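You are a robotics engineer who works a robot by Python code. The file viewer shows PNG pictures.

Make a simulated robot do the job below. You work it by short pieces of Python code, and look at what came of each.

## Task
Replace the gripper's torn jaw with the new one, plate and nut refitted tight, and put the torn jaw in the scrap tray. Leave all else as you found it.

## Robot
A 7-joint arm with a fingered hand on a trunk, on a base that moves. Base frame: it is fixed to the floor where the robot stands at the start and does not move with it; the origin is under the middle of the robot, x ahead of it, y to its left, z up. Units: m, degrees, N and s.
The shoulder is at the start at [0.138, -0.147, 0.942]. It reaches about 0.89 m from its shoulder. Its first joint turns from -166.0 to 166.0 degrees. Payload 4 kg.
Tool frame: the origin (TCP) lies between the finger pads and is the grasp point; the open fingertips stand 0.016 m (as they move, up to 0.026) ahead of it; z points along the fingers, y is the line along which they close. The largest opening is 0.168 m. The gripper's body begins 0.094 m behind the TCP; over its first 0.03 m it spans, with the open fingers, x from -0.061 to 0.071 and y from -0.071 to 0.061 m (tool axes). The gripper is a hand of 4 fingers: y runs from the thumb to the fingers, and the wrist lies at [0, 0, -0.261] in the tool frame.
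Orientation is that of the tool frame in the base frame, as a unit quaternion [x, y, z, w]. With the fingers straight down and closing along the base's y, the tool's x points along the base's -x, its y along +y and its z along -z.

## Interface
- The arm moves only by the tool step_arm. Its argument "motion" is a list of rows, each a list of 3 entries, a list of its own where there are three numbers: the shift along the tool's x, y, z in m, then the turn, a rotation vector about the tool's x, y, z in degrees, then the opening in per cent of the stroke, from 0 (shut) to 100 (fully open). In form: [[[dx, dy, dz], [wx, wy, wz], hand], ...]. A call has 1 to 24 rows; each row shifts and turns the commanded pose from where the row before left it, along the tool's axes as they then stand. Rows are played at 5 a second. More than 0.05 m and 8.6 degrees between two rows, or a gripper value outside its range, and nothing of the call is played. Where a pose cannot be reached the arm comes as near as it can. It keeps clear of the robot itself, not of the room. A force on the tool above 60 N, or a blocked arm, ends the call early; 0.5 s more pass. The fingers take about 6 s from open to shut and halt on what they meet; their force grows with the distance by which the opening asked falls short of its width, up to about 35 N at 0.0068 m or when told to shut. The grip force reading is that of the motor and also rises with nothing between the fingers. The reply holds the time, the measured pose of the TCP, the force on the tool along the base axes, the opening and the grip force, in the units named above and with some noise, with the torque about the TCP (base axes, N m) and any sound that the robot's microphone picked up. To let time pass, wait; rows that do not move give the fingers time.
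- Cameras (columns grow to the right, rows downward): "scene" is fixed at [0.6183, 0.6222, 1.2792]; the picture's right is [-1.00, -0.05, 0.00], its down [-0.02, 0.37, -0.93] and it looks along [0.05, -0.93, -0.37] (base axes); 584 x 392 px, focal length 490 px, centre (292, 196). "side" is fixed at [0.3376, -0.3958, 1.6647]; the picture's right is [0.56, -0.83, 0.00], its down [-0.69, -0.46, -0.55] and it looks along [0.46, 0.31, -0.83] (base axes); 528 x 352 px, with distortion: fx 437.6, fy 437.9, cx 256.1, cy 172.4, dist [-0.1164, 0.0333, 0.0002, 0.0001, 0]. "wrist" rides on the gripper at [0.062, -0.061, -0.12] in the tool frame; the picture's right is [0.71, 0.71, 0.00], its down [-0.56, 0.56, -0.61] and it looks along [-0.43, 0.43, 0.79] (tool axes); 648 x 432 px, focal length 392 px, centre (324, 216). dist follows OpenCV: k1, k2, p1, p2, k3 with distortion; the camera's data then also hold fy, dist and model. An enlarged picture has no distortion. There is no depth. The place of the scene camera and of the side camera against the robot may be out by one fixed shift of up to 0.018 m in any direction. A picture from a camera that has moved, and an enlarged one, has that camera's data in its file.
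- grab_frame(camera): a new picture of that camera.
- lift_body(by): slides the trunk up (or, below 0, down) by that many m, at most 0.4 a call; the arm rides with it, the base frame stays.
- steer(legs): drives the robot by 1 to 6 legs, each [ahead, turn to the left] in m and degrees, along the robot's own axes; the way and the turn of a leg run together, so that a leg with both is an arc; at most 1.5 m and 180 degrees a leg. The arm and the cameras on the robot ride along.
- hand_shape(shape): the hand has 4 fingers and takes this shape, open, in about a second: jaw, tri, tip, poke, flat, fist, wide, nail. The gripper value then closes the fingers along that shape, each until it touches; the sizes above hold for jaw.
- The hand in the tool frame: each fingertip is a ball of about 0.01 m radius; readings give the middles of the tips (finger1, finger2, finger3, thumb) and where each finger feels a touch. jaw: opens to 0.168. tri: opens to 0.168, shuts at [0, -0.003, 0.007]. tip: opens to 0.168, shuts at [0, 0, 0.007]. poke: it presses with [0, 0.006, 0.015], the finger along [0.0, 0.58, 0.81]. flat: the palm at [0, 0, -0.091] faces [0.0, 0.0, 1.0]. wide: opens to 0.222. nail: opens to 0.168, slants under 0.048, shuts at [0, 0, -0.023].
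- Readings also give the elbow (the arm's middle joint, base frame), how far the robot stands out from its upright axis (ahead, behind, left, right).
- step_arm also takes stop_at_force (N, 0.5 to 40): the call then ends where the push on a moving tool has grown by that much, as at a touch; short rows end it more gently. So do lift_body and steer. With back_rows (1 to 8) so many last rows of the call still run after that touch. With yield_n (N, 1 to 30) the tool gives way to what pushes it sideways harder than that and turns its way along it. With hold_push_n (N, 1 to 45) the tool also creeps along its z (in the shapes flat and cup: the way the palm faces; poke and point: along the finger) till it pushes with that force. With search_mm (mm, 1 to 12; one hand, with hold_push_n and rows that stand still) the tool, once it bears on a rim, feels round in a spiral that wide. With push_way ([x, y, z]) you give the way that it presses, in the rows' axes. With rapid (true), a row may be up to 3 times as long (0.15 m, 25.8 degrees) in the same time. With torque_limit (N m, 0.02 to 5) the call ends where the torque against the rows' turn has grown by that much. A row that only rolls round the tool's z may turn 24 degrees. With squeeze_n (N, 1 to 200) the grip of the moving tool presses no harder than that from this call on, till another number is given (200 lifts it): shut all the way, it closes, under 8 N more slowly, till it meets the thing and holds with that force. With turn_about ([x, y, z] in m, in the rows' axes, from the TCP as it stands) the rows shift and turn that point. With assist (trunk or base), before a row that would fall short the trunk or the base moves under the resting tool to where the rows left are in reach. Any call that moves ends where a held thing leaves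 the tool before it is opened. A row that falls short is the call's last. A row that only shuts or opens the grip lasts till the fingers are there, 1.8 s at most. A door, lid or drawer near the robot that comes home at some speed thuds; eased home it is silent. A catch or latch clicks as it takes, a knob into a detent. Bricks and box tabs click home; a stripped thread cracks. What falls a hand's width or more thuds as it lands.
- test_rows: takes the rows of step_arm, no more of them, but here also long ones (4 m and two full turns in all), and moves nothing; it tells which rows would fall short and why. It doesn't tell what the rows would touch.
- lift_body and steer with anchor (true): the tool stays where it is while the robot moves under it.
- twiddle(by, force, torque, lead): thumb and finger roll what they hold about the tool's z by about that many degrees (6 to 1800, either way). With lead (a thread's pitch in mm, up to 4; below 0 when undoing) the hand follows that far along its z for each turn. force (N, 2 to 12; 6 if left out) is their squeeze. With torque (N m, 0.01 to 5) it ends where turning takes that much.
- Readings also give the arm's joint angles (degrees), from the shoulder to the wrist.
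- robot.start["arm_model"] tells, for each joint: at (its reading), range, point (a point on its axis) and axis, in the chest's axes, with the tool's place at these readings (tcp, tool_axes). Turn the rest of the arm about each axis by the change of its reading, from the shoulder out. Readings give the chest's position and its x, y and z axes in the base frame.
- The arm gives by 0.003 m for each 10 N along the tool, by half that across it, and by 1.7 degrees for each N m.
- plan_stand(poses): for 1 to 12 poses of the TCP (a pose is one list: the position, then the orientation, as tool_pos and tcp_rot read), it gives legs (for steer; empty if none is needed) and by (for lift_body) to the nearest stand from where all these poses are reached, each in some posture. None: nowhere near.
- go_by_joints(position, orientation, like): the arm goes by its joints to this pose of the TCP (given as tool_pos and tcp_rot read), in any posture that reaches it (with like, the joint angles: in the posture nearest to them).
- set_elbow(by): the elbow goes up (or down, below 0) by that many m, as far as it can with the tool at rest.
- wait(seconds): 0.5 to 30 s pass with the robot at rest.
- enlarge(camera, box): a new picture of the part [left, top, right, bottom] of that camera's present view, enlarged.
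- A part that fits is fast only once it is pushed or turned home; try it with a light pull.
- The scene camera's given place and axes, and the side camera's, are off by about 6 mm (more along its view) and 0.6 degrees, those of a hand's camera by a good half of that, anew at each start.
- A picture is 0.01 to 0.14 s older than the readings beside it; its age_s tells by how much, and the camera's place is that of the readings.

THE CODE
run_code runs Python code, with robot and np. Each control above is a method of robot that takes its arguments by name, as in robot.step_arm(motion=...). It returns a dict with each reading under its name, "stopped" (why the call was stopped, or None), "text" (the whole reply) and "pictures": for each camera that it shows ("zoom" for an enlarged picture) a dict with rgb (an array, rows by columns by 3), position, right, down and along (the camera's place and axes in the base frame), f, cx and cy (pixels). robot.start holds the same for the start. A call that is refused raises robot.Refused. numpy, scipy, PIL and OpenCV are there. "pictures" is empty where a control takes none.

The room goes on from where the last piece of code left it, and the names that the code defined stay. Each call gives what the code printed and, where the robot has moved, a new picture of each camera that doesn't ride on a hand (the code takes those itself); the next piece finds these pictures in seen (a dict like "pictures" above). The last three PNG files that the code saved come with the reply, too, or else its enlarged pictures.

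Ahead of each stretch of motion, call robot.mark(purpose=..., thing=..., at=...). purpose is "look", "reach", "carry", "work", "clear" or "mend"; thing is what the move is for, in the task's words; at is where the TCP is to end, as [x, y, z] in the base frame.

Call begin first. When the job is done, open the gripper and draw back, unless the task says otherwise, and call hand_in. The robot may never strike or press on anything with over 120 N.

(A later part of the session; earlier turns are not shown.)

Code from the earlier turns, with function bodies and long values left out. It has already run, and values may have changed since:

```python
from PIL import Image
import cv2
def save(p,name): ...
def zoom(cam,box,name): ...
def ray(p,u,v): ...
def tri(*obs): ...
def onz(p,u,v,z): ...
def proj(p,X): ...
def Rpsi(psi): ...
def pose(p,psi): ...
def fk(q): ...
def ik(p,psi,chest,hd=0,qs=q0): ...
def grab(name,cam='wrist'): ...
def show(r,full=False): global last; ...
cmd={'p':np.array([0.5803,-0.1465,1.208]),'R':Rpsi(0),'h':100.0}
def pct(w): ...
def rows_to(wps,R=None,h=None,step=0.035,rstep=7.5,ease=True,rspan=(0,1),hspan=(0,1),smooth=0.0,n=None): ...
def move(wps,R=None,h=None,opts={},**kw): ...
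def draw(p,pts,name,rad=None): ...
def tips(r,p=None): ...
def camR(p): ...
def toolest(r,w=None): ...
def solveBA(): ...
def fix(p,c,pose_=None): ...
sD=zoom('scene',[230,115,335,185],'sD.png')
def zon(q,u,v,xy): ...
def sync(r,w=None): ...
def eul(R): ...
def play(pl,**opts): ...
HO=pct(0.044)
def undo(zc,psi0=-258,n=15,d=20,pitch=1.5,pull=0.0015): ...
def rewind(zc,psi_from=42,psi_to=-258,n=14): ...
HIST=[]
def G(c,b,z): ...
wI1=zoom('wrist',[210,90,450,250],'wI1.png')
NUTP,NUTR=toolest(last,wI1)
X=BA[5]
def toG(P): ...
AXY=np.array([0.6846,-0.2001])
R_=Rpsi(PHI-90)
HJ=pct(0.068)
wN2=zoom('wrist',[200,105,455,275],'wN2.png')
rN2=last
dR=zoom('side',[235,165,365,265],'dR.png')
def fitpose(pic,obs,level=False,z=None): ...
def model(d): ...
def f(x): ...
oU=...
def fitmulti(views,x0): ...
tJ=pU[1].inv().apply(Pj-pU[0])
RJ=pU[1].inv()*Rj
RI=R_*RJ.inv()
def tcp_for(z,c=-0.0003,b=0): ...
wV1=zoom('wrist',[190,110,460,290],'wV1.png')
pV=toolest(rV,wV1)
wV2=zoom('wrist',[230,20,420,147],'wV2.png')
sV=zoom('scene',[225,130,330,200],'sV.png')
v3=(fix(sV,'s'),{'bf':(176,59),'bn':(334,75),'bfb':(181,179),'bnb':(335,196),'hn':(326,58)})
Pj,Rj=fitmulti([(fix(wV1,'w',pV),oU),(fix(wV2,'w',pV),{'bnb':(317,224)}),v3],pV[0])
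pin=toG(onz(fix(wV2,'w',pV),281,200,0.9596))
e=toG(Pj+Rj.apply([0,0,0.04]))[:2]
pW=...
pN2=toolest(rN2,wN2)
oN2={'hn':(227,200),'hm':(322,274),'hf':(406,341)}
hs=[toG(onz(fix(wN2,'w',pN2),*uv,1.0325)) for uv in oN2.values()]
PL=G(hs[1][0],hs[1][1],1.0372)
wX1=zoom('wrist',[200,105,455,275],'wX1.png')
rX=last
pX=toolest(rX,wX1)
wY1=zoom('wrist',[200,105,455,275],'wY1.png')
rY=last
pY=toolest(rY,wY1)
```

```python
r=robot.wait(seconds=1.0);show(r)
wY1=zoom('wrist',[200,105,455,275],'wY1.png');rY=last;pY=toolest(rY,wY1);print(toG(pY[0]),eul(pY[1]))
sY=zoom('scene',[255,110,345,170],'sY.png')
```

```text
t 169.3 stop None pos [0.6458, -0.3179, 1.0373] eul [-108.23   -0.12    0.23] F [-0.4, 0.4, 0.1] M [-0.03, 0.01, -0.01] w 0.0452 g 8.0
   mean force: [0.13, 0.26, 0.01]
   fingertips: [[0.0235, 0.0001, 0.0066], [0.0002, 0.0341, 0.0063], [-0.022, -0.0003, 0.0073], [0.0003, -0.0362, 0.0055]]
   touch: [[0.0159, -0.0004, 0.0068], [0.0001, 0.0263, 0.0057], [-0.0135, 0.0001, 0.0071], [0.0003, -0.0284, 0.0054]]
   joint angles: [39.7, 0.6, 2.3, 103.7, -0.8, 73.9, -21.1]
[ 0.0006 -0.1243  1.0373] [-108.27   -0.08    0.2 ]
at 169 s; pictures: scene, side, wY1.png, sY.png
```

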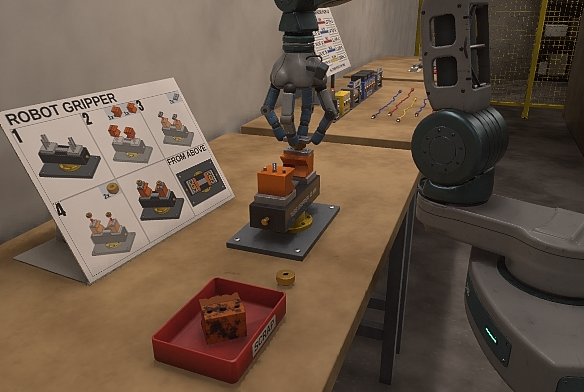

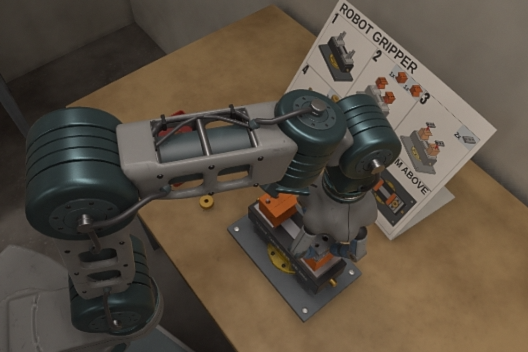

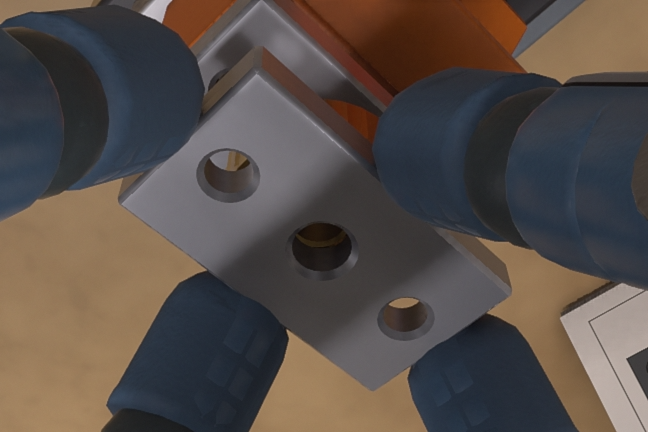

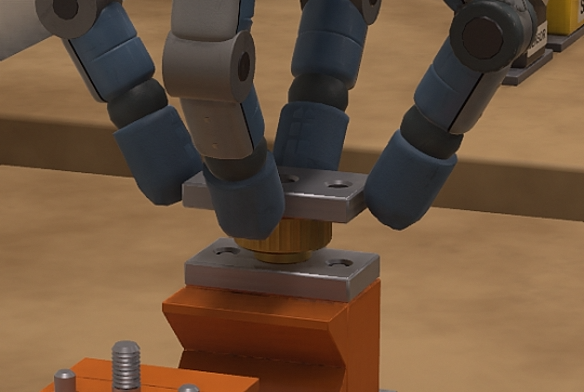

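```python
hs=[onz(fix(wY1,'w',pY),*uv,1.0325) for uv in [(228,175),(323,250),(406,319)]]
tP=pY[1].inv().apply(hs[1]-pY[0]);print(tP,[toG(h) for h in hs])
cmd.update(p=pY[0].copy(),R=R_)
def tcpP(z,c=0,b=0): return G(c,b,z)-R_.apply(tP)
robot.mark(purpose='carry',thing='plate',at=tcpP(1.0075).tolist())
move([np.r_[pY[0][:2],1.058],tcpP(1.053),tcpP(1.029)],h=0,smooth=0.014,step=0.018)
wZ1=zoom('wrist',[200,90,455,260],'wZ1.png');rZ=last;pZ=toolest(rZ,wZ1);print(toG(pZ[0]),eul(pZ[1]),toG(pZ[0]+pZ[1].apply(tP)))
sZ=zoom('scene',[235,135,325,195],'sZ.png')
```

```text
[ 0.0008 -0.0011  0.0048] [array([-0.0191, -0.1236,  1.0325]), array([-0.0005, -0.1234,  1.0325]), array([ 0.0181, -0.1237,  1.0325])]
t 172.2 stop None pos [0.6854, -0.2025, 1.0335] eul [-108.23   -0.12    0.23] F [0.3, 0.9, -0.4] M [-0.05, -0.02, 0.01] w 0.0445 g 8.1
   fingertips: [[0.0233, -0.0004, 0.0055], [-0.0002, 0.0331, 0.0065], [-0.021, 0.0003, 0.0063], [0.0, -0.0347, 0.006]]
   touch: [[0.016, -0.0004, 0.0063], [0.0007, 0.0263, 0.006], [-0.014, 0.0008, 0.0064], [-0.0002, -0.0273, 0.0061]]
   joint angles: [27.1, -1.9, -4.2, 111.7, -0.6, 72.4, -6.2]
   joints allow a turn about the tool's z of: [190.0, -180.0]
   cmd [ 0.6854 -0.2012  1.0338]
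[ 0.0018 -0.0017  1.0337] [-108.33   -0.16    0.18] [ 0.0007 -0.0009  1.0289]
at 172 s; pictures: scene, side, wZ1.png, sZ.png
```

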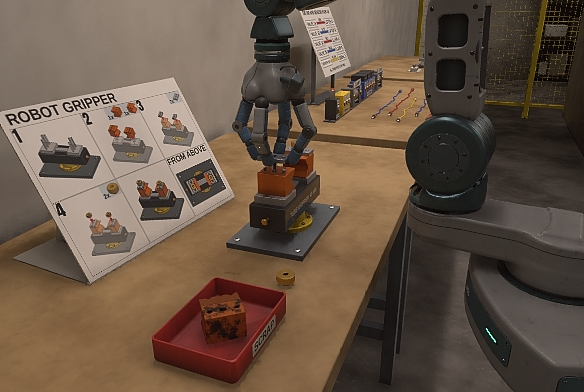

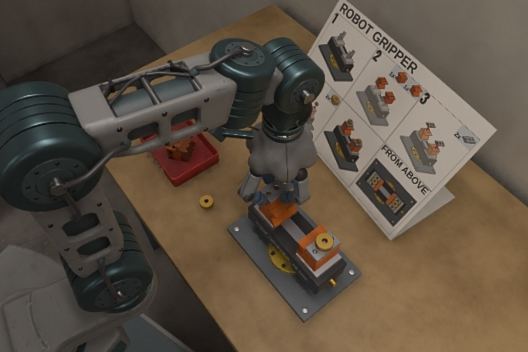

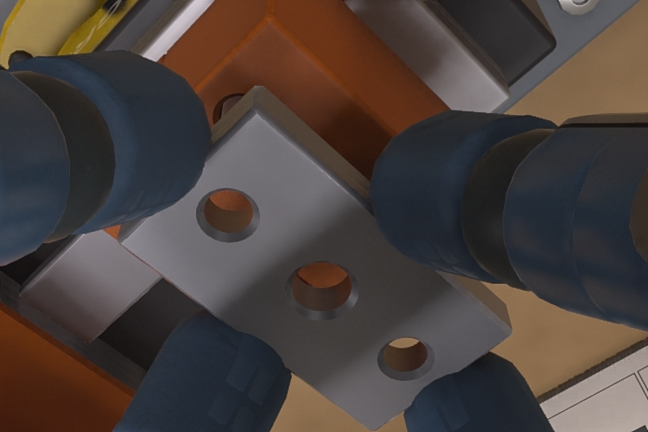

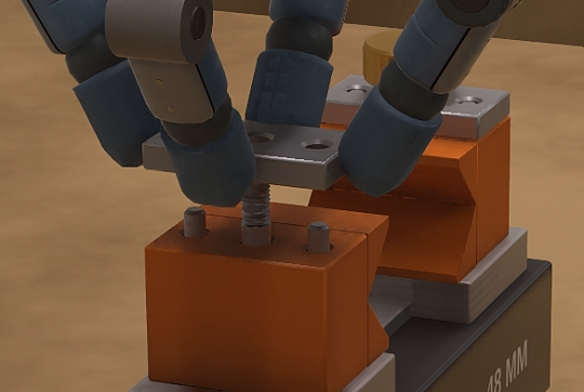

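```python
cmd.update(p=pZ[0].copy(),R=R_)
r=move([tcpP(1.026,0.0001,-0.0002),tcpP(1.007,0.0001,-0.0002)],h=0,n=9,ease=False,opts=dict(stop_at_force=4))
wA1=zoom('wrist',[200,90,455,260],'wA1.png');rA1=last;pA1=toolest(rA1,wA1);print(toG(pA1[0]),eul(pA1[1]),toG(pA1[0]+pA1[1].apply(tP)))
sA1=zoom('scene',[235,135,325,195],'sA1.png')
```

```text
t 174.6 stop stopped in row 9: the force on the tool changed by as much as was asked; the commanded pose now lies on the row's line, as far along as the tool got pos [0.6848, -0.2011, 1.0169] eul [-108.23   -0.09    0.07] F [0.2, 0.0, 1.0] M [0.0, 0.02, 0.03] w 0.0448 g 8.1
   fingertips: [[0.0233, -0.0004, 0.0055], [-0.0002, 0.0331, 0.0065], [-0.021, 0.0003, 0.0063], [0.0, -0.0347, 0.006]]
   touch: [[0.0157, 0.0003, 0.0064], [-0.0004, 0.026, 0.0055], [-0.0147, 0.0004, 0.0082], [0.0002, -0.0279, 0.006]]
   joint angles: [26.9, -1.9, -3.5, 114.4, -0.3, 69.0, -6.3]
   joints allow a turn about the tool's z of: [190.0, -180.0]
   stopped in row 9: the force on the tool changed by as much as was asked; the commanded pose now lies on the row's line, as far along as the tool got
   cmd [ 0.6848 -0.2011  1.0169]
[ 0.0011 -0.0007  1.0167] [-108.28   -0.09    0.01] [-0.      0.0001  1.0119]
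at 175 s; pictures: scene, side, wA1.png, sA1.png
```

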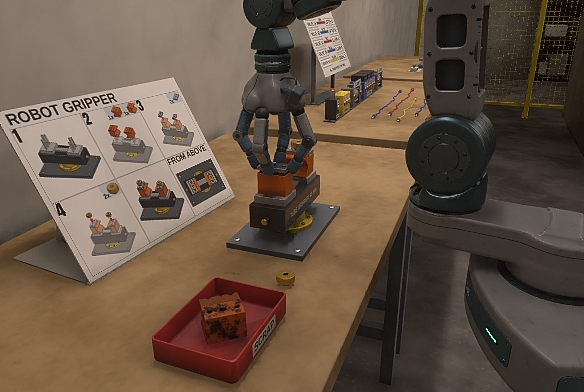

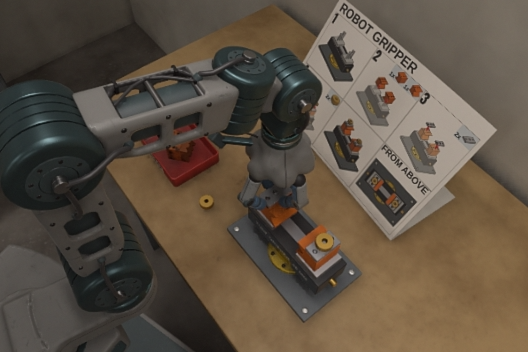

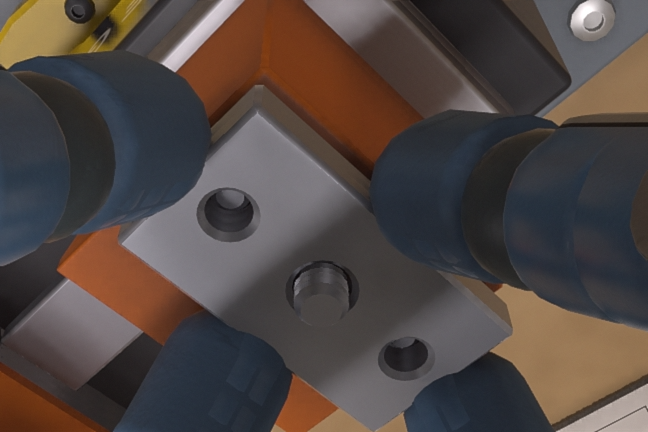

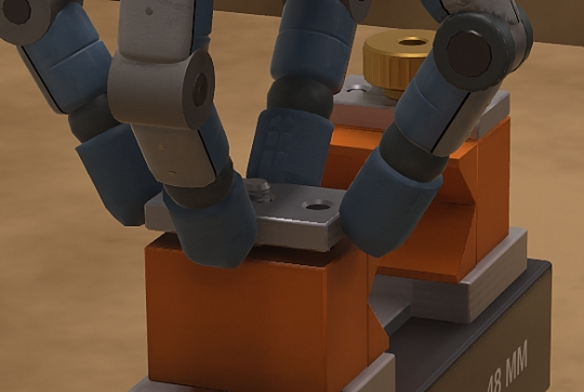

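```python
cmd.update(p=pA1[0].copy(),R=R_)
robot.mark(purpose='clear',thing='plate',at=[*pA1[0][:2],1.05])
play([(cmd['p'],R_,pct(0.062))])
wA2=zoom('wrist',[200,90,455,260],'wA2.png')
sA2=zoom('scene',[235,135,325,195],'sA2.png')
dN=zoom('side',[177,182,237,222],'dN.png')
```

```text
t 175.8 stop None pos [0.6848, -0.2009, 1.0168] eul [-108.23   -0.12    0.23] F [0.4, -0.4, 0.3] M [-0.03, 0.0, 0.01] w 0.0638 g 0.1
   mean force: [-0.06, 0.06, 0.27]
   fingertips: [[0.0408, 0.0002, 0.0075], [-0.0002, 0.0409, 0.0063], [-0.0422, -0.0002, 0.0062], [0.0002, -0.0402, 0.0065]]
   joint angles: [26.9, -1.9, -3.5, 114.4, -0.5, 69.0, -6.2]
   joints allow a turn about the tool's z of: [190.0, -180.0]
   cmd [ 0.6854 -0.2011  1.0167] est [ 0.6854 -0.2005  1.0171]
at 176 s; pictures: scene, side, wA2.png, sA2.png, dN.png
```

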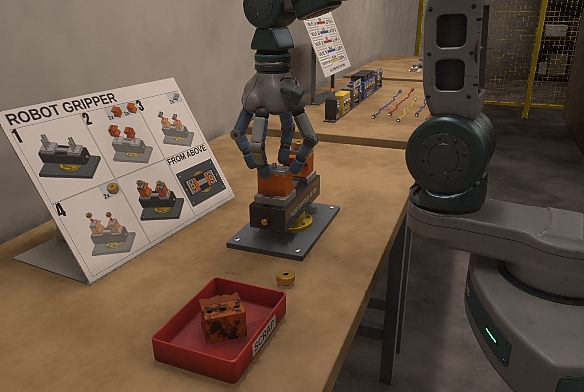

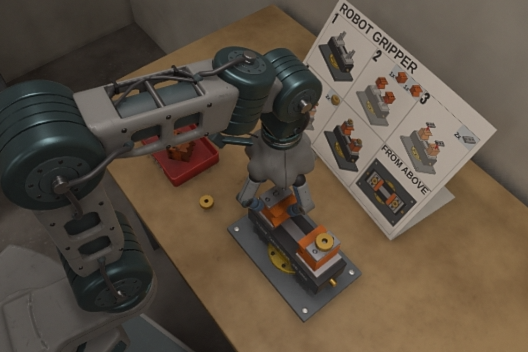

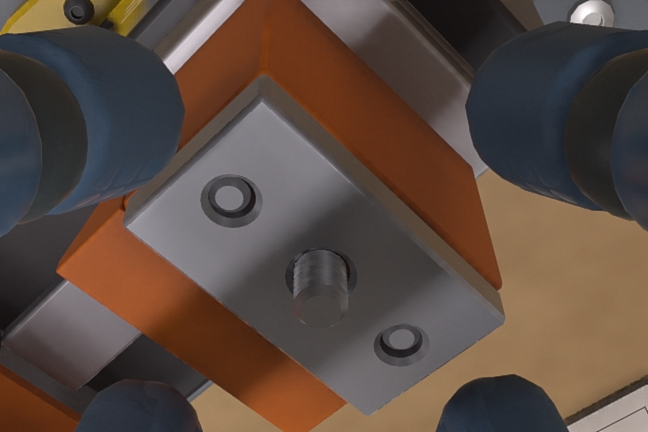

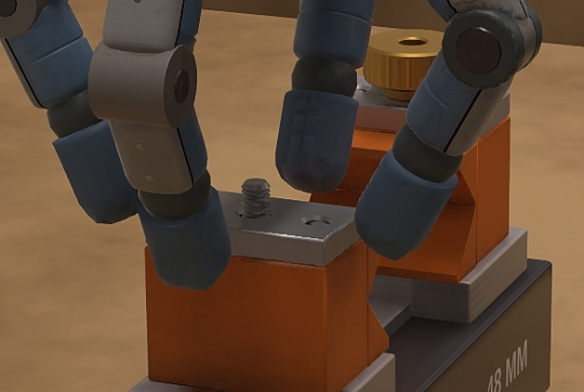

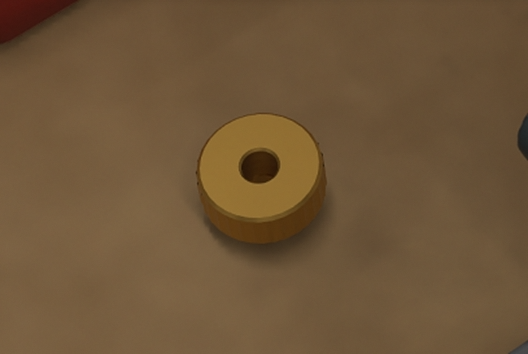

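```python
print(onz(fix(dN,'d'),260,165,0.8795),onz(fix(wI1,'w',(NUTP,NUTR)),319,328,0.8795),NUTP)
NP=np.r_[onz(fix(wI1,'w',(NUTP,NUTR)),319,328,0.8795)[:2],0.882]
robot.mark(purpose='reach',thing='nut',at=NP.tolist())
move([np.r_[cmd['p'][:2],1.068],np.r_[NP[:2],1.05],np.r_[NP[:2],0.886]],Rpsi(-40),pct(0.050),smooth=0.05,rspan=(0.1,0.9),hspan=(0.2,0.5))
wB2=zoom('wrist',[210,90,450,250],'wB2.png');rB2=last;pB2=toolest(rB2,wB2);print(pB2[0],eul(pB2[1]))
```

```text
[ 0.6564 -0.0531  0.8795] [ 0.6547 -0.0521  0.8795] [ 0.6554 -0.0525  0.88  ]
t 179.3 stop None pos [0.6553, -0.0527, 0.886] eul [-40.24   0.07   0.15] F [0.5, 0.6, -0.8] M [-0.02, 0.0, 0.0] w 0.0496 g 0.0
   fingertips: [[0.0341, -0.0001, 0.0069], [-0.0003, 0.0343, 0.0065], [-0.0343, -0.0001, 0.0063], [0.0005, -0.0332, 0.0062]]
   joint angles: [20.8, -22.0, -2.1, 142.6, -0.2, 39.5, -48.2]
   joints allow a turn about the tool's z of: [250.0, -130.0]
   cmd [ 0.6547 -0.0521  0.886 ]
[ 0.6556 -0.0523  0.8862] [-40.33   0.08   0.12]
at 179 s; pictures: scene, side, wB2.png
```

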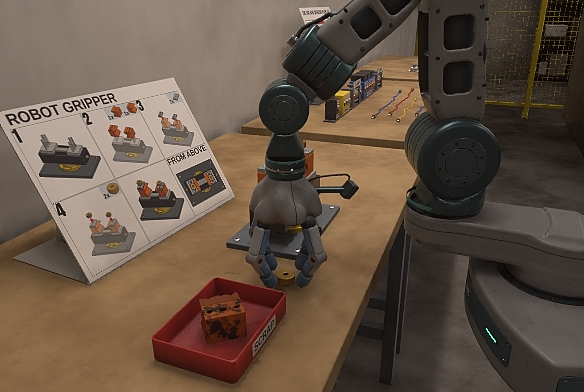

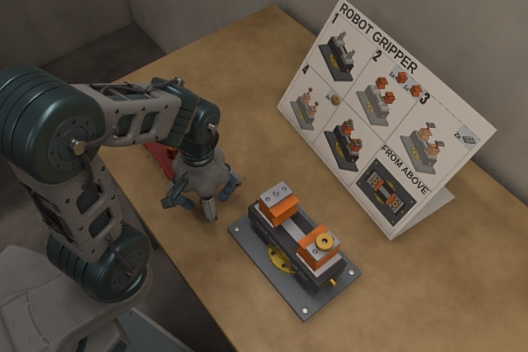

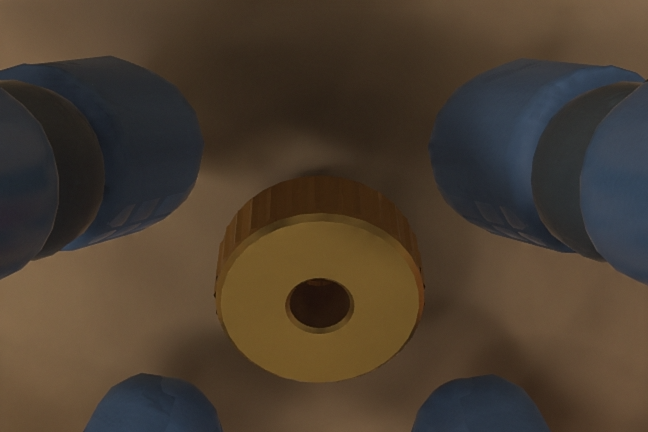

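```python
Pn=onz(fix(wB2,'w',pB2),320,306,0.8795);print(Pn,Pn-pB2[0])
cmd.update(p=pB2[0].copy(),R=Rpsi(-40.2))
move([np.r_[Pn[:2],0.8807]],n=2)
r=play([(cmd['p'],cmd['R'],0)]*3,squeeze_n=10)
wC3=zoom('wrist',[210,90,450,250],'wC3.png');rC3=last;pC3=toolest(rC3,wC3);print(pC3[0],eul(pC3[1]))
```

```text
[ 0.6555 -0.0519  0.8795] [-0.0001  0.0004 -0.0067]
t 180.0 stop None pos [0.6557, -0.0527, 0.8796] eul [-40.24   0.07   0.15] F [-0.4, -0.2, -0.3] M [0.0, 0.0, 0.01] w 0.0496 g 0.0
   fingertips: [[0.0341, -0.0001, 0.0069], [-0.0003, 0.0343, 0.0065], [-0.0343, -0.0001, 0.0063], [0.0005, -0.0332, 0.0062]]
   joint angles: [20.8, -21.9, -1.1, 142.9, -0.2, 38.2, -48.2]
   joints allow a turn about the tool's z of: [250.0, -130.0]
   cmd [ 0.6555 -0.0519  0.8807]
t 181.9 stop None pos [0.6558, -0.0527, 0.8793] eul [-39.77   0.07   0.15] F [-0.8, 0.0, 1.4] M [-0.01, 0.02, 0.01] w 0.0242 g 6.7
   mean force: [-0.26, 0.03, 0.43]
   fingertips: [[0.0216, 0.0005, 0.0068], [-0.0007, 0.0231, 0.0062], [-0.0213, -0.0003, 0.0056], [-0.0001, -0.0217, 0.008]]
   touch: [[0.0145, 0.0001, 0.0073], [-0.0004, 0.0162, 0.0062], [-0.0151, 0.0002, 0.0063], [0.0005, -0.0135, 0.0074]]
   joint angles: [20.9, -22.1, -1.0, 142.9, -0.2, 38.1, -48.7]
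   joints allow a turn about the tool's z of: [250.0, -130.0]
   cmd [ 0.6555 -0.0519  0.8807] est [ 0.6558 -0.0526  0.8805]
[ 0.6556 -0.0528  0.8809] [-39.8    0.01   0.13]
at 182 s; pictures: scene, side, wC3.png
```

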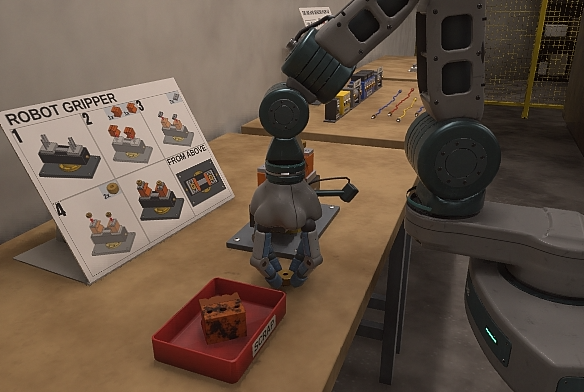

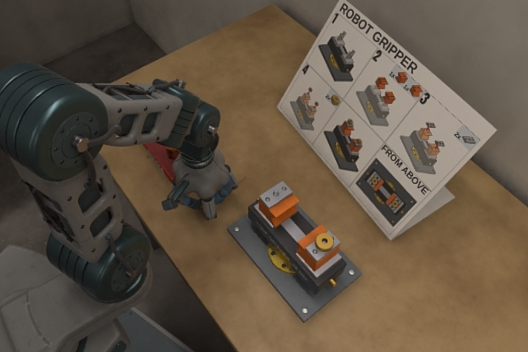

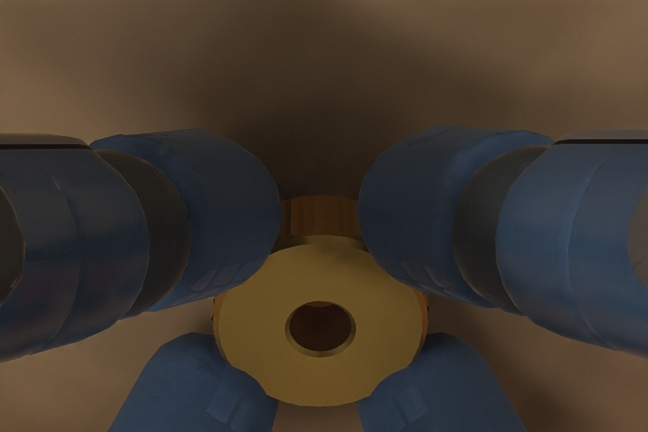

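```python
cmd.update(p=pC3[0].copy(),R=Rpsi(-40))
robot.mark(purpose='carry',thing='nut',at=G(0,0,1.034).tolist())
move([np.r_[cmd['p'][:2],1.055],G(0,0,1.072),G(0,0,1.040)],Rpsi(42),0,smooth=0.05,rspan=(0.1,0.88),step=0.03)
wD3=zoom('wrist',[210,90,450,250],'wD3.png');rD3=last;pD3=toolest(rD3,wD3);print(toG(pD3[0]),eul(pD3[1]))
sD3=zoom('scene',[230,115,335,185],'sD3.png')
```

```text
t 186.2 stop None pos [0.6825, -0.197, 1.0402] eul [41.84 -0.32  0.12] F [-0.8, -0.1, -0.4] M [-0.01, 0.02, 0.02] w 0.0236 g 10.2
   fingertips: [[0.0216, 0.0005, 0.0068], [-0.0007, 0.0231, 0.0062], [-0.0213, -0.0003, 0.0056], [0.0002, -0.0203, 0.0069]]
   touch: [[0.0136, 0.0002, 0.007], [0.001, 0.016, 0.0051], [-0.0147, 0.0001, 0.0058], [0.0008, -0.0141, 0.0066]]
   joint angles: [47.0, -32.6, -1.6, 107.7, -0.5, 73.7, -145.6]
   joints allow a turn about the tool's z of: [340.0, -30.0]
   cmd [ 0.6846 -0.2001  1.04  ]
[-0.0023  0.0018  1.0397] [41.69 -0.33  0.1 ]
at 186 s; pictures: scene, side, wD3.png, sD3.png
```

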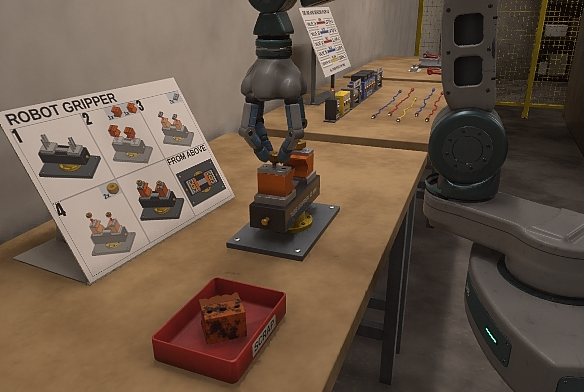

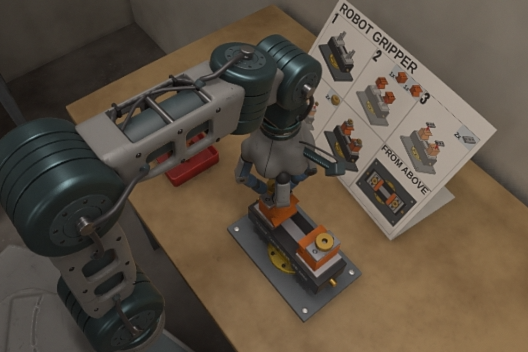

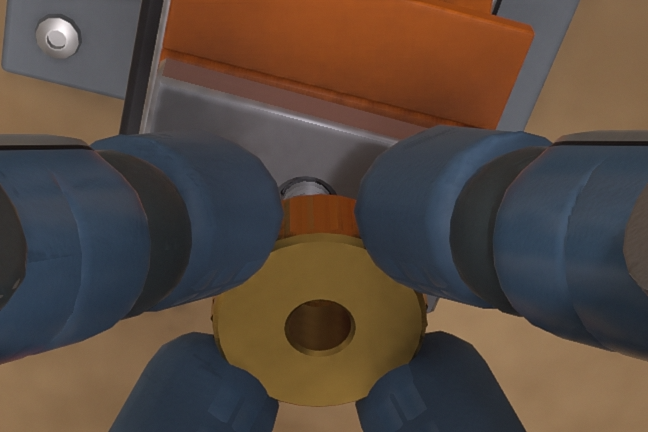

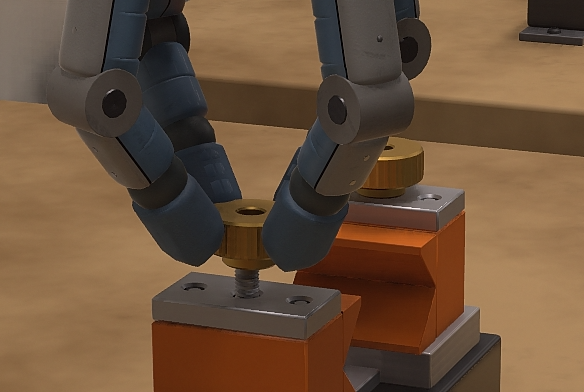

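```python
Pn,e=tri((fix(wD3,'w',pD3),320,327),(fix(sD3,'s'),251,211));print(toG(Pn),e)
tN=pD3[1].inv().apply(Pn-pD3[0]);print(tN)
print('plate hole',toG(onz(fix(wD3,'w',pD3),307,198,1.0073)))
cmd.update(p=pD3[0].copy(),R=pD3[1])
def tcpN(z,psi): return np.r_[(G(0,0,0)-Rpsi(psi).apply(tN))[:2],z]
move([tcpN(1.0372,42)],Rpsi(42),0,n=3)
wE3=zoom('wrist',[210,90,450,250],'wE3.png');rE3=last;pE3=toolest(rE3,wE3);print(toG(pE3[0]),eul(pE3[1]),toG(pE3[0]+pE3[1].apply(tN)))
sE3=zoom('scene',[230,115,335,185],'sE3.png')
```

```text
[-0.0031  0.0031  1.036 ] [0.0001, 0.0001]
[-0.0007  0.0013  0.0037]
plate hole [-0.     -0.0002  1.0073]
t 187.3 stop None pos [0.6844, -0.2019, 1.0372] eul [42.31  0.25  0.02] F [-0.2, -0.1, -1.8] M [0.01, 0.0, 0.01] w 0.0244 g 9.5
   fingertips: [[0.0202, -0.0005, 0.0061], [0.0005, 0.0217, 0.006], [-0.0213, -0.0003, 0.0056], [0.0002, -0.0203, 0.0069]]
   touch: [[0.0136, 0.0004, 0.0065], [-0.0003, 0.016, 0.0058], [-0.0151, 0.0003, 0.0057], [0.0, -0.0141, 0.0067]]
   joint angles: [47.2, -32.4, -0.4, 106.9, 0.1, 73.7, -147.0]
   joints allow a turn about the tool's z of: [340.0, -30.0]
   cmd [ 0.685  -0.2016  1.0372]
[ 0.0006 -0.0018  1.0372] [42.27  0.23  0.  ] [-0.0002 -0.0005  1.0335]
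at 187 s; pictures: scene, side, wE3.png, sE3.png
```

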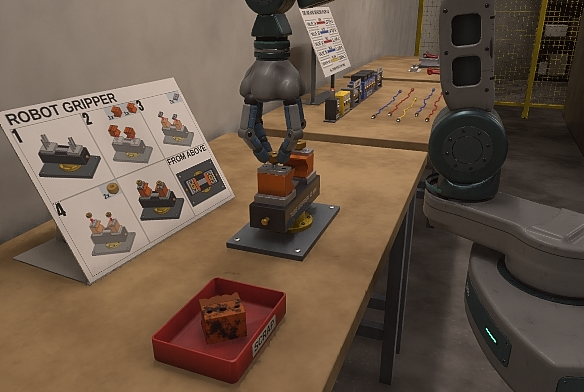

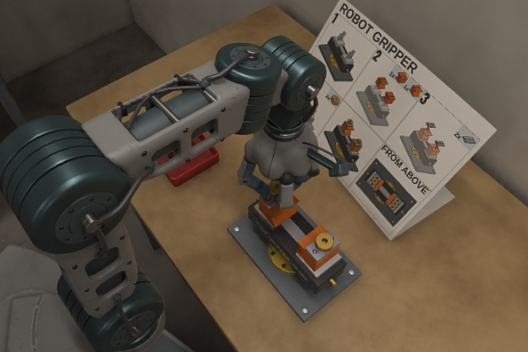

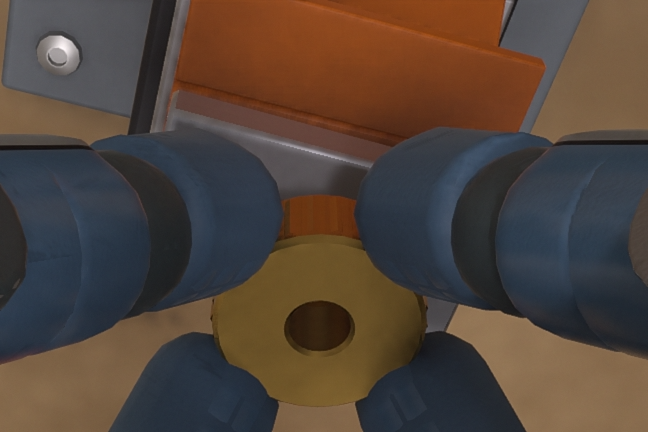

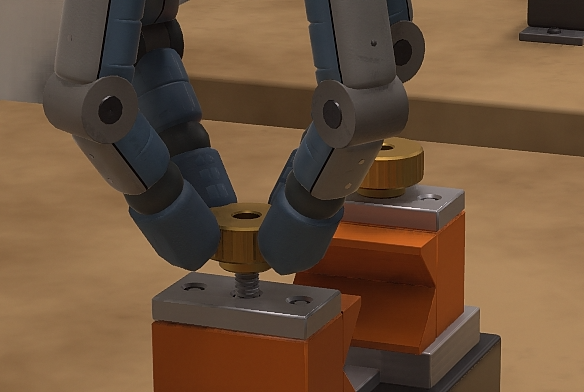

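```python
a=np.concatenate([cv2.resize(s['rgb'][190:305,215:280],None,fx=5,fy=5,interpolation=cv2.INTER_CUBIC) for s in (HIST[-2],HIST[-1],sE3)],1);Image.fromarray(a).save('a.png')
q=fix(sE3,'s')
print([proj(q,G(0,0,z)) for z in (1.007,1.0245,1.031,1.035)])
print(toG(tri((fix(wE3,'w',pE3),320,328),(q,247,215))[0]))
qq=fix(wE3,'w',pE3)
print(proj(qq,X['S1']),proj(qq,X['B1']))
```

```text
[array([247.0841, 294.4706]), array([246.0951, 242.155 ]), array([245.724 , 222.5247]), array([245.4946, 210.3903])]
[-0.0002 -0.0003  1.0335]
[469.3987 156.7732] [496.4371 203.1761]
at 187 s; pictures: a.png
```

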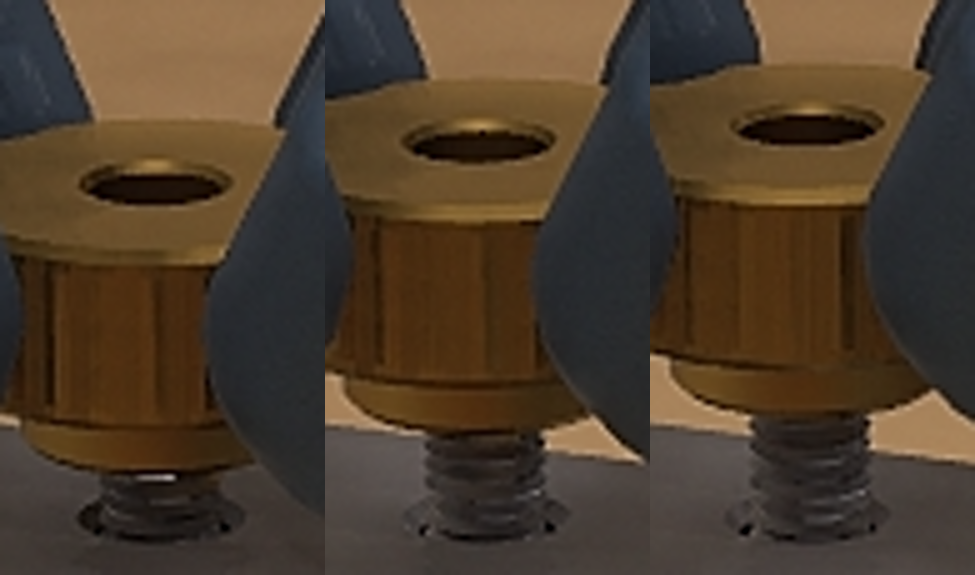

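```python
tN=np.array([-0.0006,0.0011,0.0037])
robot.mark(purpose='work',thing='nut',at=G(0,0,1.027).tolist())
cmd.update(p=pE3[0].copy(),R=Rpsi(42))
r=move([tcpN(1.030,42)],h=0,n=6,ease=False,opts=dict(stop_at_force=3))
wF3=zoom('wrist',[210,90,450,250],'wF3.png');pF3=toolest(r,wF3);print(toG(pF3[0]))
sF3=zoom('scene',[230,115,335,185],'sF3.png')
if r['stopped'] and pF3[0][2]<1.0358:
    cmd.update(p=pF3[0].copy(),R=Rpsi(42));z0=pF3[0][2]
    pl=[(tcpN(z0-0.0008-0.00125*20*i/360,42-20*i),Rpsi(42-20*i),0) for i in range(1,16)]
    r=play(pl+[pl[-1]]*2,torque_limit=0.2)
    wG3=zoom('wrist',[210,90,450,250],'wG3.png');pG3=toolest(r,wG3);print(toG(pG3[0]))
    sG3=zoom('scene',[230,115,335,185],'sG3.png')
```

```text
t 188.3 stop stopped in row 3: the force on the tool changed by as much as was asked; the commanded pose now lies on the row's line, as far along as the tool got pos [0.6848, -0.2009, 1.0338] eul [42.3   0.4   0.09] F [-2.2, 3.5, -2.5] M [-0.03, 0.05, -0.03] w 0.0236 g 10.0
   fingertips: [[0.0202, -0.0005, 0.0061], [0.0006, 0.0227, 0.0076], [-0.0223, -0.0004, 0.0056], [0.0002, -0.0203, 0.0069]]
   touch: [[0.0144, -0.0005, 0.0053], [0.0, 0.016, 0.0064], [-0.0159, -0.0001, 0.0057], [-0.0001, -0.0134, 0.0068]]
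   joint angles: [47.1, -32.4, -0.1, 107.0, 0.1, 73.5, -147.0]
   joints allow a turn about the tool's z of: [340.0, -30.0]
   stopped in row 3: the force on the tool changed by as much as was asked; the commanded pose now lies on the row's line, as far along as the tool got
   cmd [ 0.6848 -0.2009  1.0338]
[ 0.0008 -0.0008  1.0345]
t 192.2 stop None pos [0.686, -0.2002, 1.0332] eul [102.34   0.34   0.13] F [-1.5, 4.7, 0.2] M [0.04, 0.0, 0.0] w 0.024 g 9.9
   mean force: [-1.25, 3.98, -0.31]
   fingertips: [[0.0194, 0.0002, 0.0057], [0.0006, 0.0227, 0.0076], [-0.0223, -0.0004, 0.0056], [0.0002, -0.0203, 0.0069]]
   touch: [[0.0135, -0.0005, 0.006], [0.0002, 0.0158, 0.0074], [-0.0152, 0.0, 0.0053], [0.0001, -0.0129, 0.0065]]
   joint angles: [3.4, 33.3, 0.3, 106.9, 0.3, 73.2, 130.8]
   joints allow a turn about the tool's z of: [40.0, -330.0]
   cmd [ 0.6858 -0.2005  1.0327] est [ 0.6861 -0.2003  1.0335]
[0.0015 0.0001 1.0333]
at 192 s; pictures: scene, side, sF3.png, wG3.png, sG3.png
```

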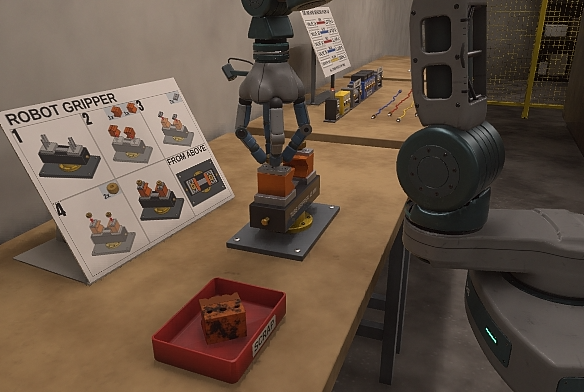

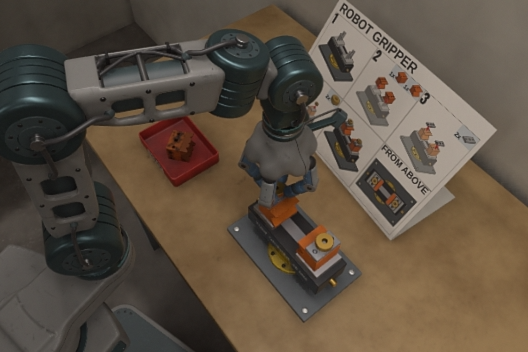

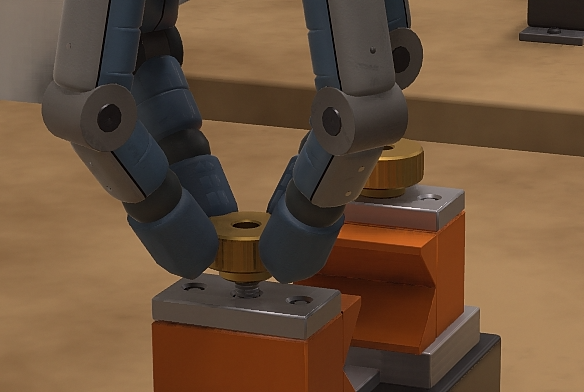

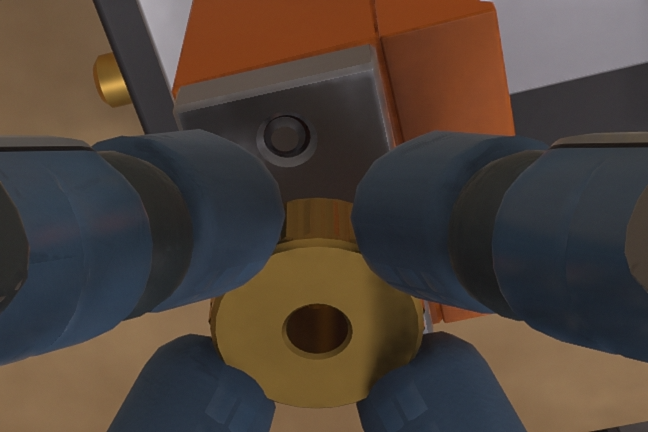

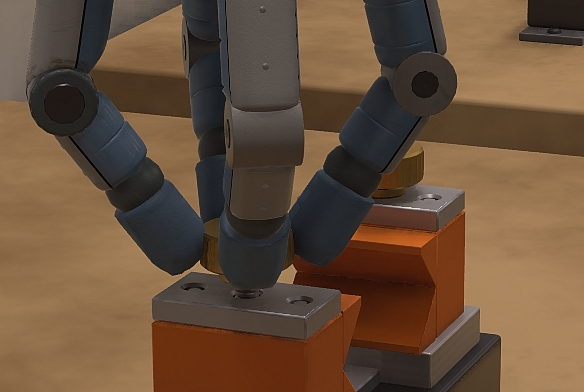

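```python
def nut_top(s):
    T=HIST[-2]['rgb'][219:234,228:262].astype(np.float32)
    m=cv2.matchTemplate(s['rgb'][200:260,220:270].astype(np.float32),T,cv2.TM_CCOEFF_NORMED);_,v,_,l=cv2.minMaxLoc(m)
    y=200+l[1]+7.5;return round(1.0245+(242.15-y)/3020,4),round(v,2)
print('ref tight',nut_top(sD),'first',nut_top(sF3))
def rewind2(z):
    pl=[(cmd['p'].copy(),Rpsi(-258),HO)]
    pl+=[(np.r_[AXY,z],Rpsi(-258+300*i/14),HO) for i in range(1,15)]
    pl+=[(np.r_[AXY,z],Rpsi(42),0)]*2
    return play(pl)
def doup(z,n=15,d=20,tl=0.2):
    pl=[(np.r_[AXY,z-0.00125*d*i/360],Rpsi(42-d*i),0) for i in range(1,n+1)]
    return play(pl,torque_limit=tl)
cmd['p']=(cmd['p']+pG3[0])/2
zc=1.0322
for k in range(3):
    r=rewind2(zc)
    s_=zoom('scene',[230,115,335,185],'sH%d.png'%(k%2));print('NUT',nut_top(s_))
    if r['stopped'] or r['grasp_force']<5 or not 0.021<r['width']<0.031: break
    cmd['p']=(cmd['p']+toolest(r)[0])/2;zc=cmd['p'][2]
    r=doup(zc)
    if r['stopped']: break
    zc=nut_top(s_)[0]-0.00104+0.0027
wH3=zoom('wrist',[210,90,450,250],'wH3.png')
```

```text
ref tight (1.0244, 0.63) first (1.0307, 0.87)
t 198.9 stop None pos [0.6853, -0.2019, 1.031] eul [42.31  0.19  0.17] F [0.5, 0.6, -0.3] M [0.01, 0.04, -0.01] w 0.0236 g 9.9
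   mean force: [0.17, -0.01, -0.1]
   fingertips: [[0.0213, -0.0004, 0.0058], [-0.0006, 0.0242, 0.0071], [-0.0227, 0.0, 0.0069], [0.0002, -0.0182, 0.0057]]
   touch: [[0.0139, 0.0022, 0.0055], [0.0006, 0.0181, 0.0068], [-0.015, 0.0012, 0.007], [-0.0006, -0.0126, 0.0055]]
   joint angles: [44.9, -29.0, -0.8, 108.4, -0.1, 72.6, -147.9]
   joints allow a turn about the tool's z of: [340.0, -30.0]
   cmd [ 0.6846 -0.2001  1.0322] est [ 0.6856 -0.2023  1.0316]
NUT (1.0294, 0.92)
t 202.4 stop None pos [0.6864, -0.201, 1.0304] eul [102.02   0.02   0.16] F [1.9, 1.4, 0.4] M [0.01, 0.01, 0.02] w 0.023 g 10.4
   fingertips: [[0.0207, 0.0002, 0.0072], [-0.0006, 0.0242, 0.0071], [-0.0227, 0.0, 0.0069], [-0.0003, -0.0195, 0.0059]]
   touch: [[0.0143, 0.0006, 0.0062], [-0.0002, 0.0165, 0.0077], [-0.0157, 0.0008, 0.0072], [-0.0009, -0.0131, 0.0066]]
   joint angles: [2.9, 34.3, 0.3, 107.4, -0.4, 72.5, 131.3]
   joints allow a turn about the tool's z of: [40.0, -330.0]
   cmd [ 0.6846 -0.2001  1.0309] est [ 0.6864 -0.2007  1.0308]
t 207.9 stop None pos [0.6841, -0.2001, 1.0316] eul [42.2   0.34  0.24] F [0.9, 0.3, 0.7] M [0.0, 0.02, 0.03] w 0.0253 g 7.5
   mean force: [0.65, 0.45, 0.32]
   fingertips: [[0.0225, -0.0002, 0.0064], [-0.0003, 0.0236, 0.007], [-0.0227, 0.0, 0.0069], [0.0002, -0.0209, 0.0058]]
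   touch: [[0.0152, 0.001, 0.0073], [-0.0009, 0.016, 0.0065], [-0.0143, -0.0005, 0.0077], [0.0004, -0.0142, 0.006]]
   joint angles: [45.4, -30.2, -0.6, 108.2, -0.1, 72.9, -147.2]
   joints allow a turn about the tool's z of: [340.0, -30.0]
   cmd [ 0.6846 -0.2001  1.0311] est [ 0.6847 -0.1999  1.032 ]
NUT (1.0284, 0.95)
t 211.4 stop None pos [0.6835, -0.1995, 1.0308] eul [102.02   0.34   0.13] F [1.6, 4.5, 1.8] M [0.04, 0.01, 0.03] w 0.0253 g 9.5
   fingertips: [[0.0222, -0.0005, 0.0065], [0.0, 0.0213, 0.007], [-0.0227, 0.0, 0.0069], [0.0002, -0.0209, 0.0058]]
   touch: [[0.0155, 0.0005, 0.0058], [-0.0007, 0.0149, 0.0064], [-0.0146, -0.0009, 0.0073], [0.001, -0.0147, 0.0059]]
   joint angles: [2.0, 35.3, 0.6, 107.2, 0.3, 72.6, 130.5]
   joints allow a turn about the tool's z of: [40.0, -330.0]
   cmd [ 0.6846 -0.2001  1.0305] est [ 0.6843 -0.1994  1.0308]
t 217.9 stop None pos [0.6835, -0.2011, 1.0283] eul [42.45  0.11 -0.04] F [-0.6, 1.0, -0.1] M [0.0, 0.05, 0.0] w 0.0258 g 6.9
   mean force: [-0.26, 0.35, 0.01]
   fingertips: [[0.0211, 0.0006, 0.0058], [0.0002, 0.0233, 0.0068], [-0.0231, -0.0003, 0.0061], [0.0001, -0.02, 0.0051]]
   touch: [[0.0137, 0.0003, 0.006], [0.0001, 0.016, 0.007], [-0.0157, 0.0012, 0.0062], [0.0002, -0.0133, 0.0065]]
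   joint angles: [43.8, -27.6, -1.2, 109.4, 0.0, 72.1, -148.5]
   joints allow a turn about the tool's z of: [340.0, -30.0]
   cmd [ 0.6846 -0.2001  1.0301] est [ 0.684  -0.2012  1.029 ]
NUT (1.0274, 0.96)
t 221.4 stop None pos [0.686, -0.2009, 1.0276] eul [101.93  -0.09  -0.07] F [2.6, -0.2, -0.5] M [-0.01, -0.04, 0.05] w 0.026 g 9.7
   fingertips: [[0.0202, -0.0002, 0.0055], [-0.0007, 0.0225, 0.006], [-0.0231, -0.0003, 0.0061], [0.0001, -0.02, 0.0051]]
   touch: [[0.0142, -0.0007, 0.0058], [0.0, 0.0161, 0.0063], [-0.0161, 0.0008, 0.006], [0.0008, -0.0142, 0.0061]]
   joint angles: [0.6, 37.4, 0.9, 107.2, 0.0, 71.8, 130.1]
   joints allow a turn about the tool's z of: [40.0, -330.0]
   cmd [ 0.6846 -0.2001  1.0285] est [ 0.6861 -0.2008  1.0282]
at 221 s; pictures: scene, side, sH1.png, sH0.png, wH3.png
```

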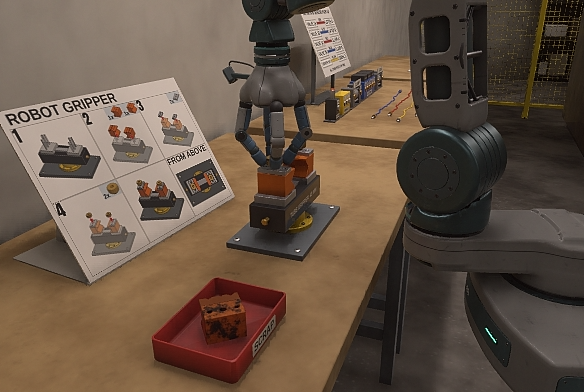

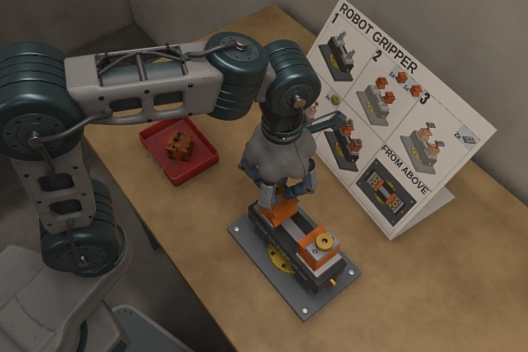

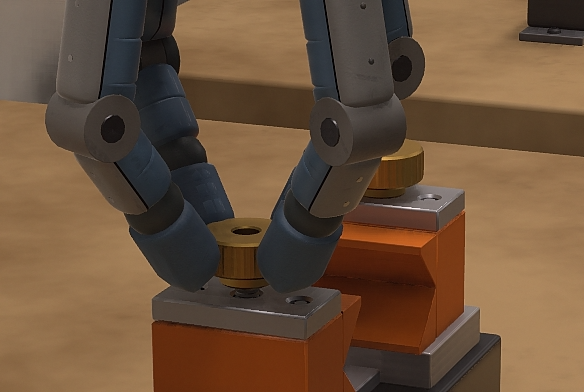

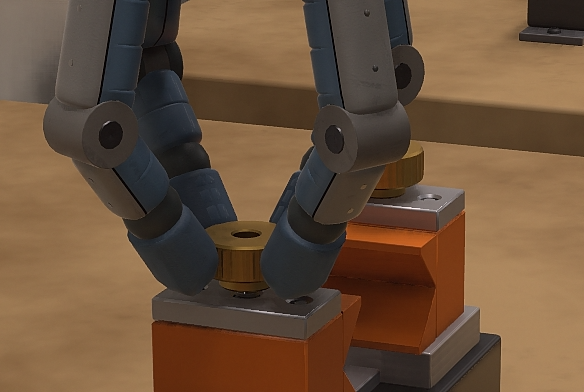

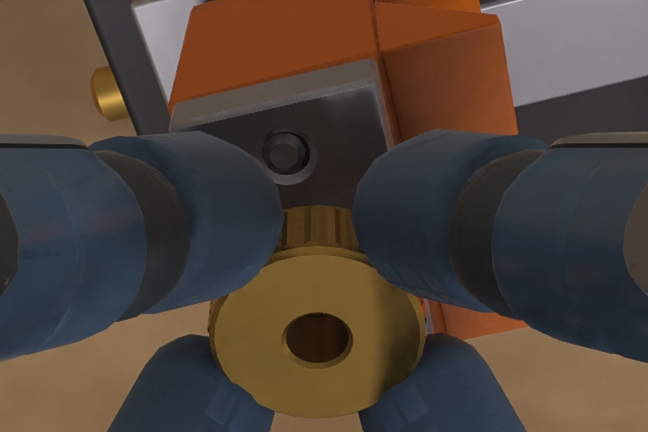

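```python
for k in range(2):
    r=rewind2(zc)
    s_=zoom('scene',[230,115,335,185],'sH%d.png'%(k%2));print('NUT',nut_top(s_))
    if r['stopped'] or r['grasp_force']<5 or not 0.021<r['width']<0.031: break
    cmd['p']=(cmd['p']+toolest(r)[0])/2;zc=cmd['p'][2]
    r=doup(zc) if k==0 else doup(zc,n=24,d=12.5)
    if r['stopped']: break
    zc=nut_top(s_)[0]-0.00104+0.0027
wH3=zoom('wrist',[210,90,450,250],'wH3.png')
```

```text
t 226.9 stop None pos [0.6843, -0.199, 1.0294] eul [42.05  0.47 -0.06] F [-0.7, 1.1, 0.1] M [0.03, 0.02, -0.04] w 0.0247 g 6.8
   mean force: [0.04, 0.66, 0.25]
   fingertips: [[0.0223, 0.0005, 0.007], [-0.0004, 0.022, 0.007], [-0.022, 0.0001, 0.0076], [0.0002, -0.0229, 0.0068]]
   touch: [[0.015, -0.0013, 0.0066], [0.0007, 0.0145, 0.0071], [-0.0142, 0.0009, 0.0072], [-0.0009, -0.0153, 0.007]]
   joint angles: [43.6, -28.0, -1.1, 109.3, 0.7, 72.2, -148.4]
   joints allow a turn about the tool's z of: [340.0, -30.0]
   cmd [ 0.6846 -0.2001  1.0291] est [ 0.6844 -0.1992  1.03  ]
NUT (1.0264, 0.98)
t 230.4 stop None pos [0.6844, -0.1988, 1.0288] eul [101.86   0.66   0.09] F [-1.8, 4.0, 0.6] M [0.04, 0.02, 0.03] w 0.0259 g 9.4
   fingertips: [[0.0214, 0.0006, 0.0068], [-0.0004, 0.022, 0.007], [-0.0224, -0.0002, 0.006], [-0.0005, -0.0227, 0.0059]]
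   touch: [[0.0138, -0.0013, 0.0071], [0.0007, 0.0149, 0.0065], [-0.0152, 0.0005, 0.0064], [-0.0014, -0.016, 0.0066]]
   joint angles: [0.7, 37.0, 1.3, 107.0, 0.7, 72.2, 129.9]
   joints allow a turn about the tool's z of: [40.0, -330.0]
   cmd [ 0.6846 -0.2001  1.0285] est [ 0.6841 -0.1992  1.0288]
t 236.3 stop None pos [0.6838, -0.1992, 1.0252] eul [42.2   0.43 -0.16] F [0.3, 0.9, -0.4] M [0.02, -0.03, 0.06] w 0.0274 g 7.0
   mean force: [0.03, 0.63, -0.06]
   fingertips: [[0.0216, 0.0002, 0.0053], [-0.0004, 0.022, 0.007], [-0.0221, 0.0002, 0.0072], [-0.0005, -0.0227, 0.0059]]
   touch: [[0.0148, 0.0003, 0.006], [-0.0003, 0.0157, 0.0073], [-0.0153, -0.0016, 0.0072], [0.0008, -0.0148, 0.0059]]
   joint angles: [42.3, -26.0, -1.5, 110.3, 0.8, 71.5, -149.1]
   joints allow a turn about the tool's z of: [340.0, -30.0]
   cmd [ 0.6846 -0.2001  1.0281] est [ 0.6839 -0.1996  1.0265]
NUT (1.0254, 0.93)
t 241.6 stop None pos [0.6843, -0.1994, 1.0246] eul [102.02   0.52   0.27] F [-1.6, 2.6, 0.0] M [0.03, 0.02, 0.05] w 0.0266 g 10.1
   fingertips: [[0.0216, 0.0002, 0.0053], [-0.0004, 0.022, 0.007], [-0.0221, 0.0002, 0.0072], [-0.0005, -0.0227, 0.0059]]
   touch: [[0.0158, 0.0013, 0.0062], [-0.0009, 0.0157, 0.0066], [-0.0153, -0.0006, 0.0063], [0.0013, -0.0155, 0.0056]]
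   joint angles: [-0.3, 38.7, 1.7, 107.0, 0.2, 71.8, 129.4]
   joints allow a turn about the tool's z of: [40.0, -330.0]
   cmd [ 0.6846 -0.2001  1.0262] est [ 0.684  -0.1996  1.0254]
at 242 s; pictures: scene, side, sH0.png, sH1.png, wH3.png
```

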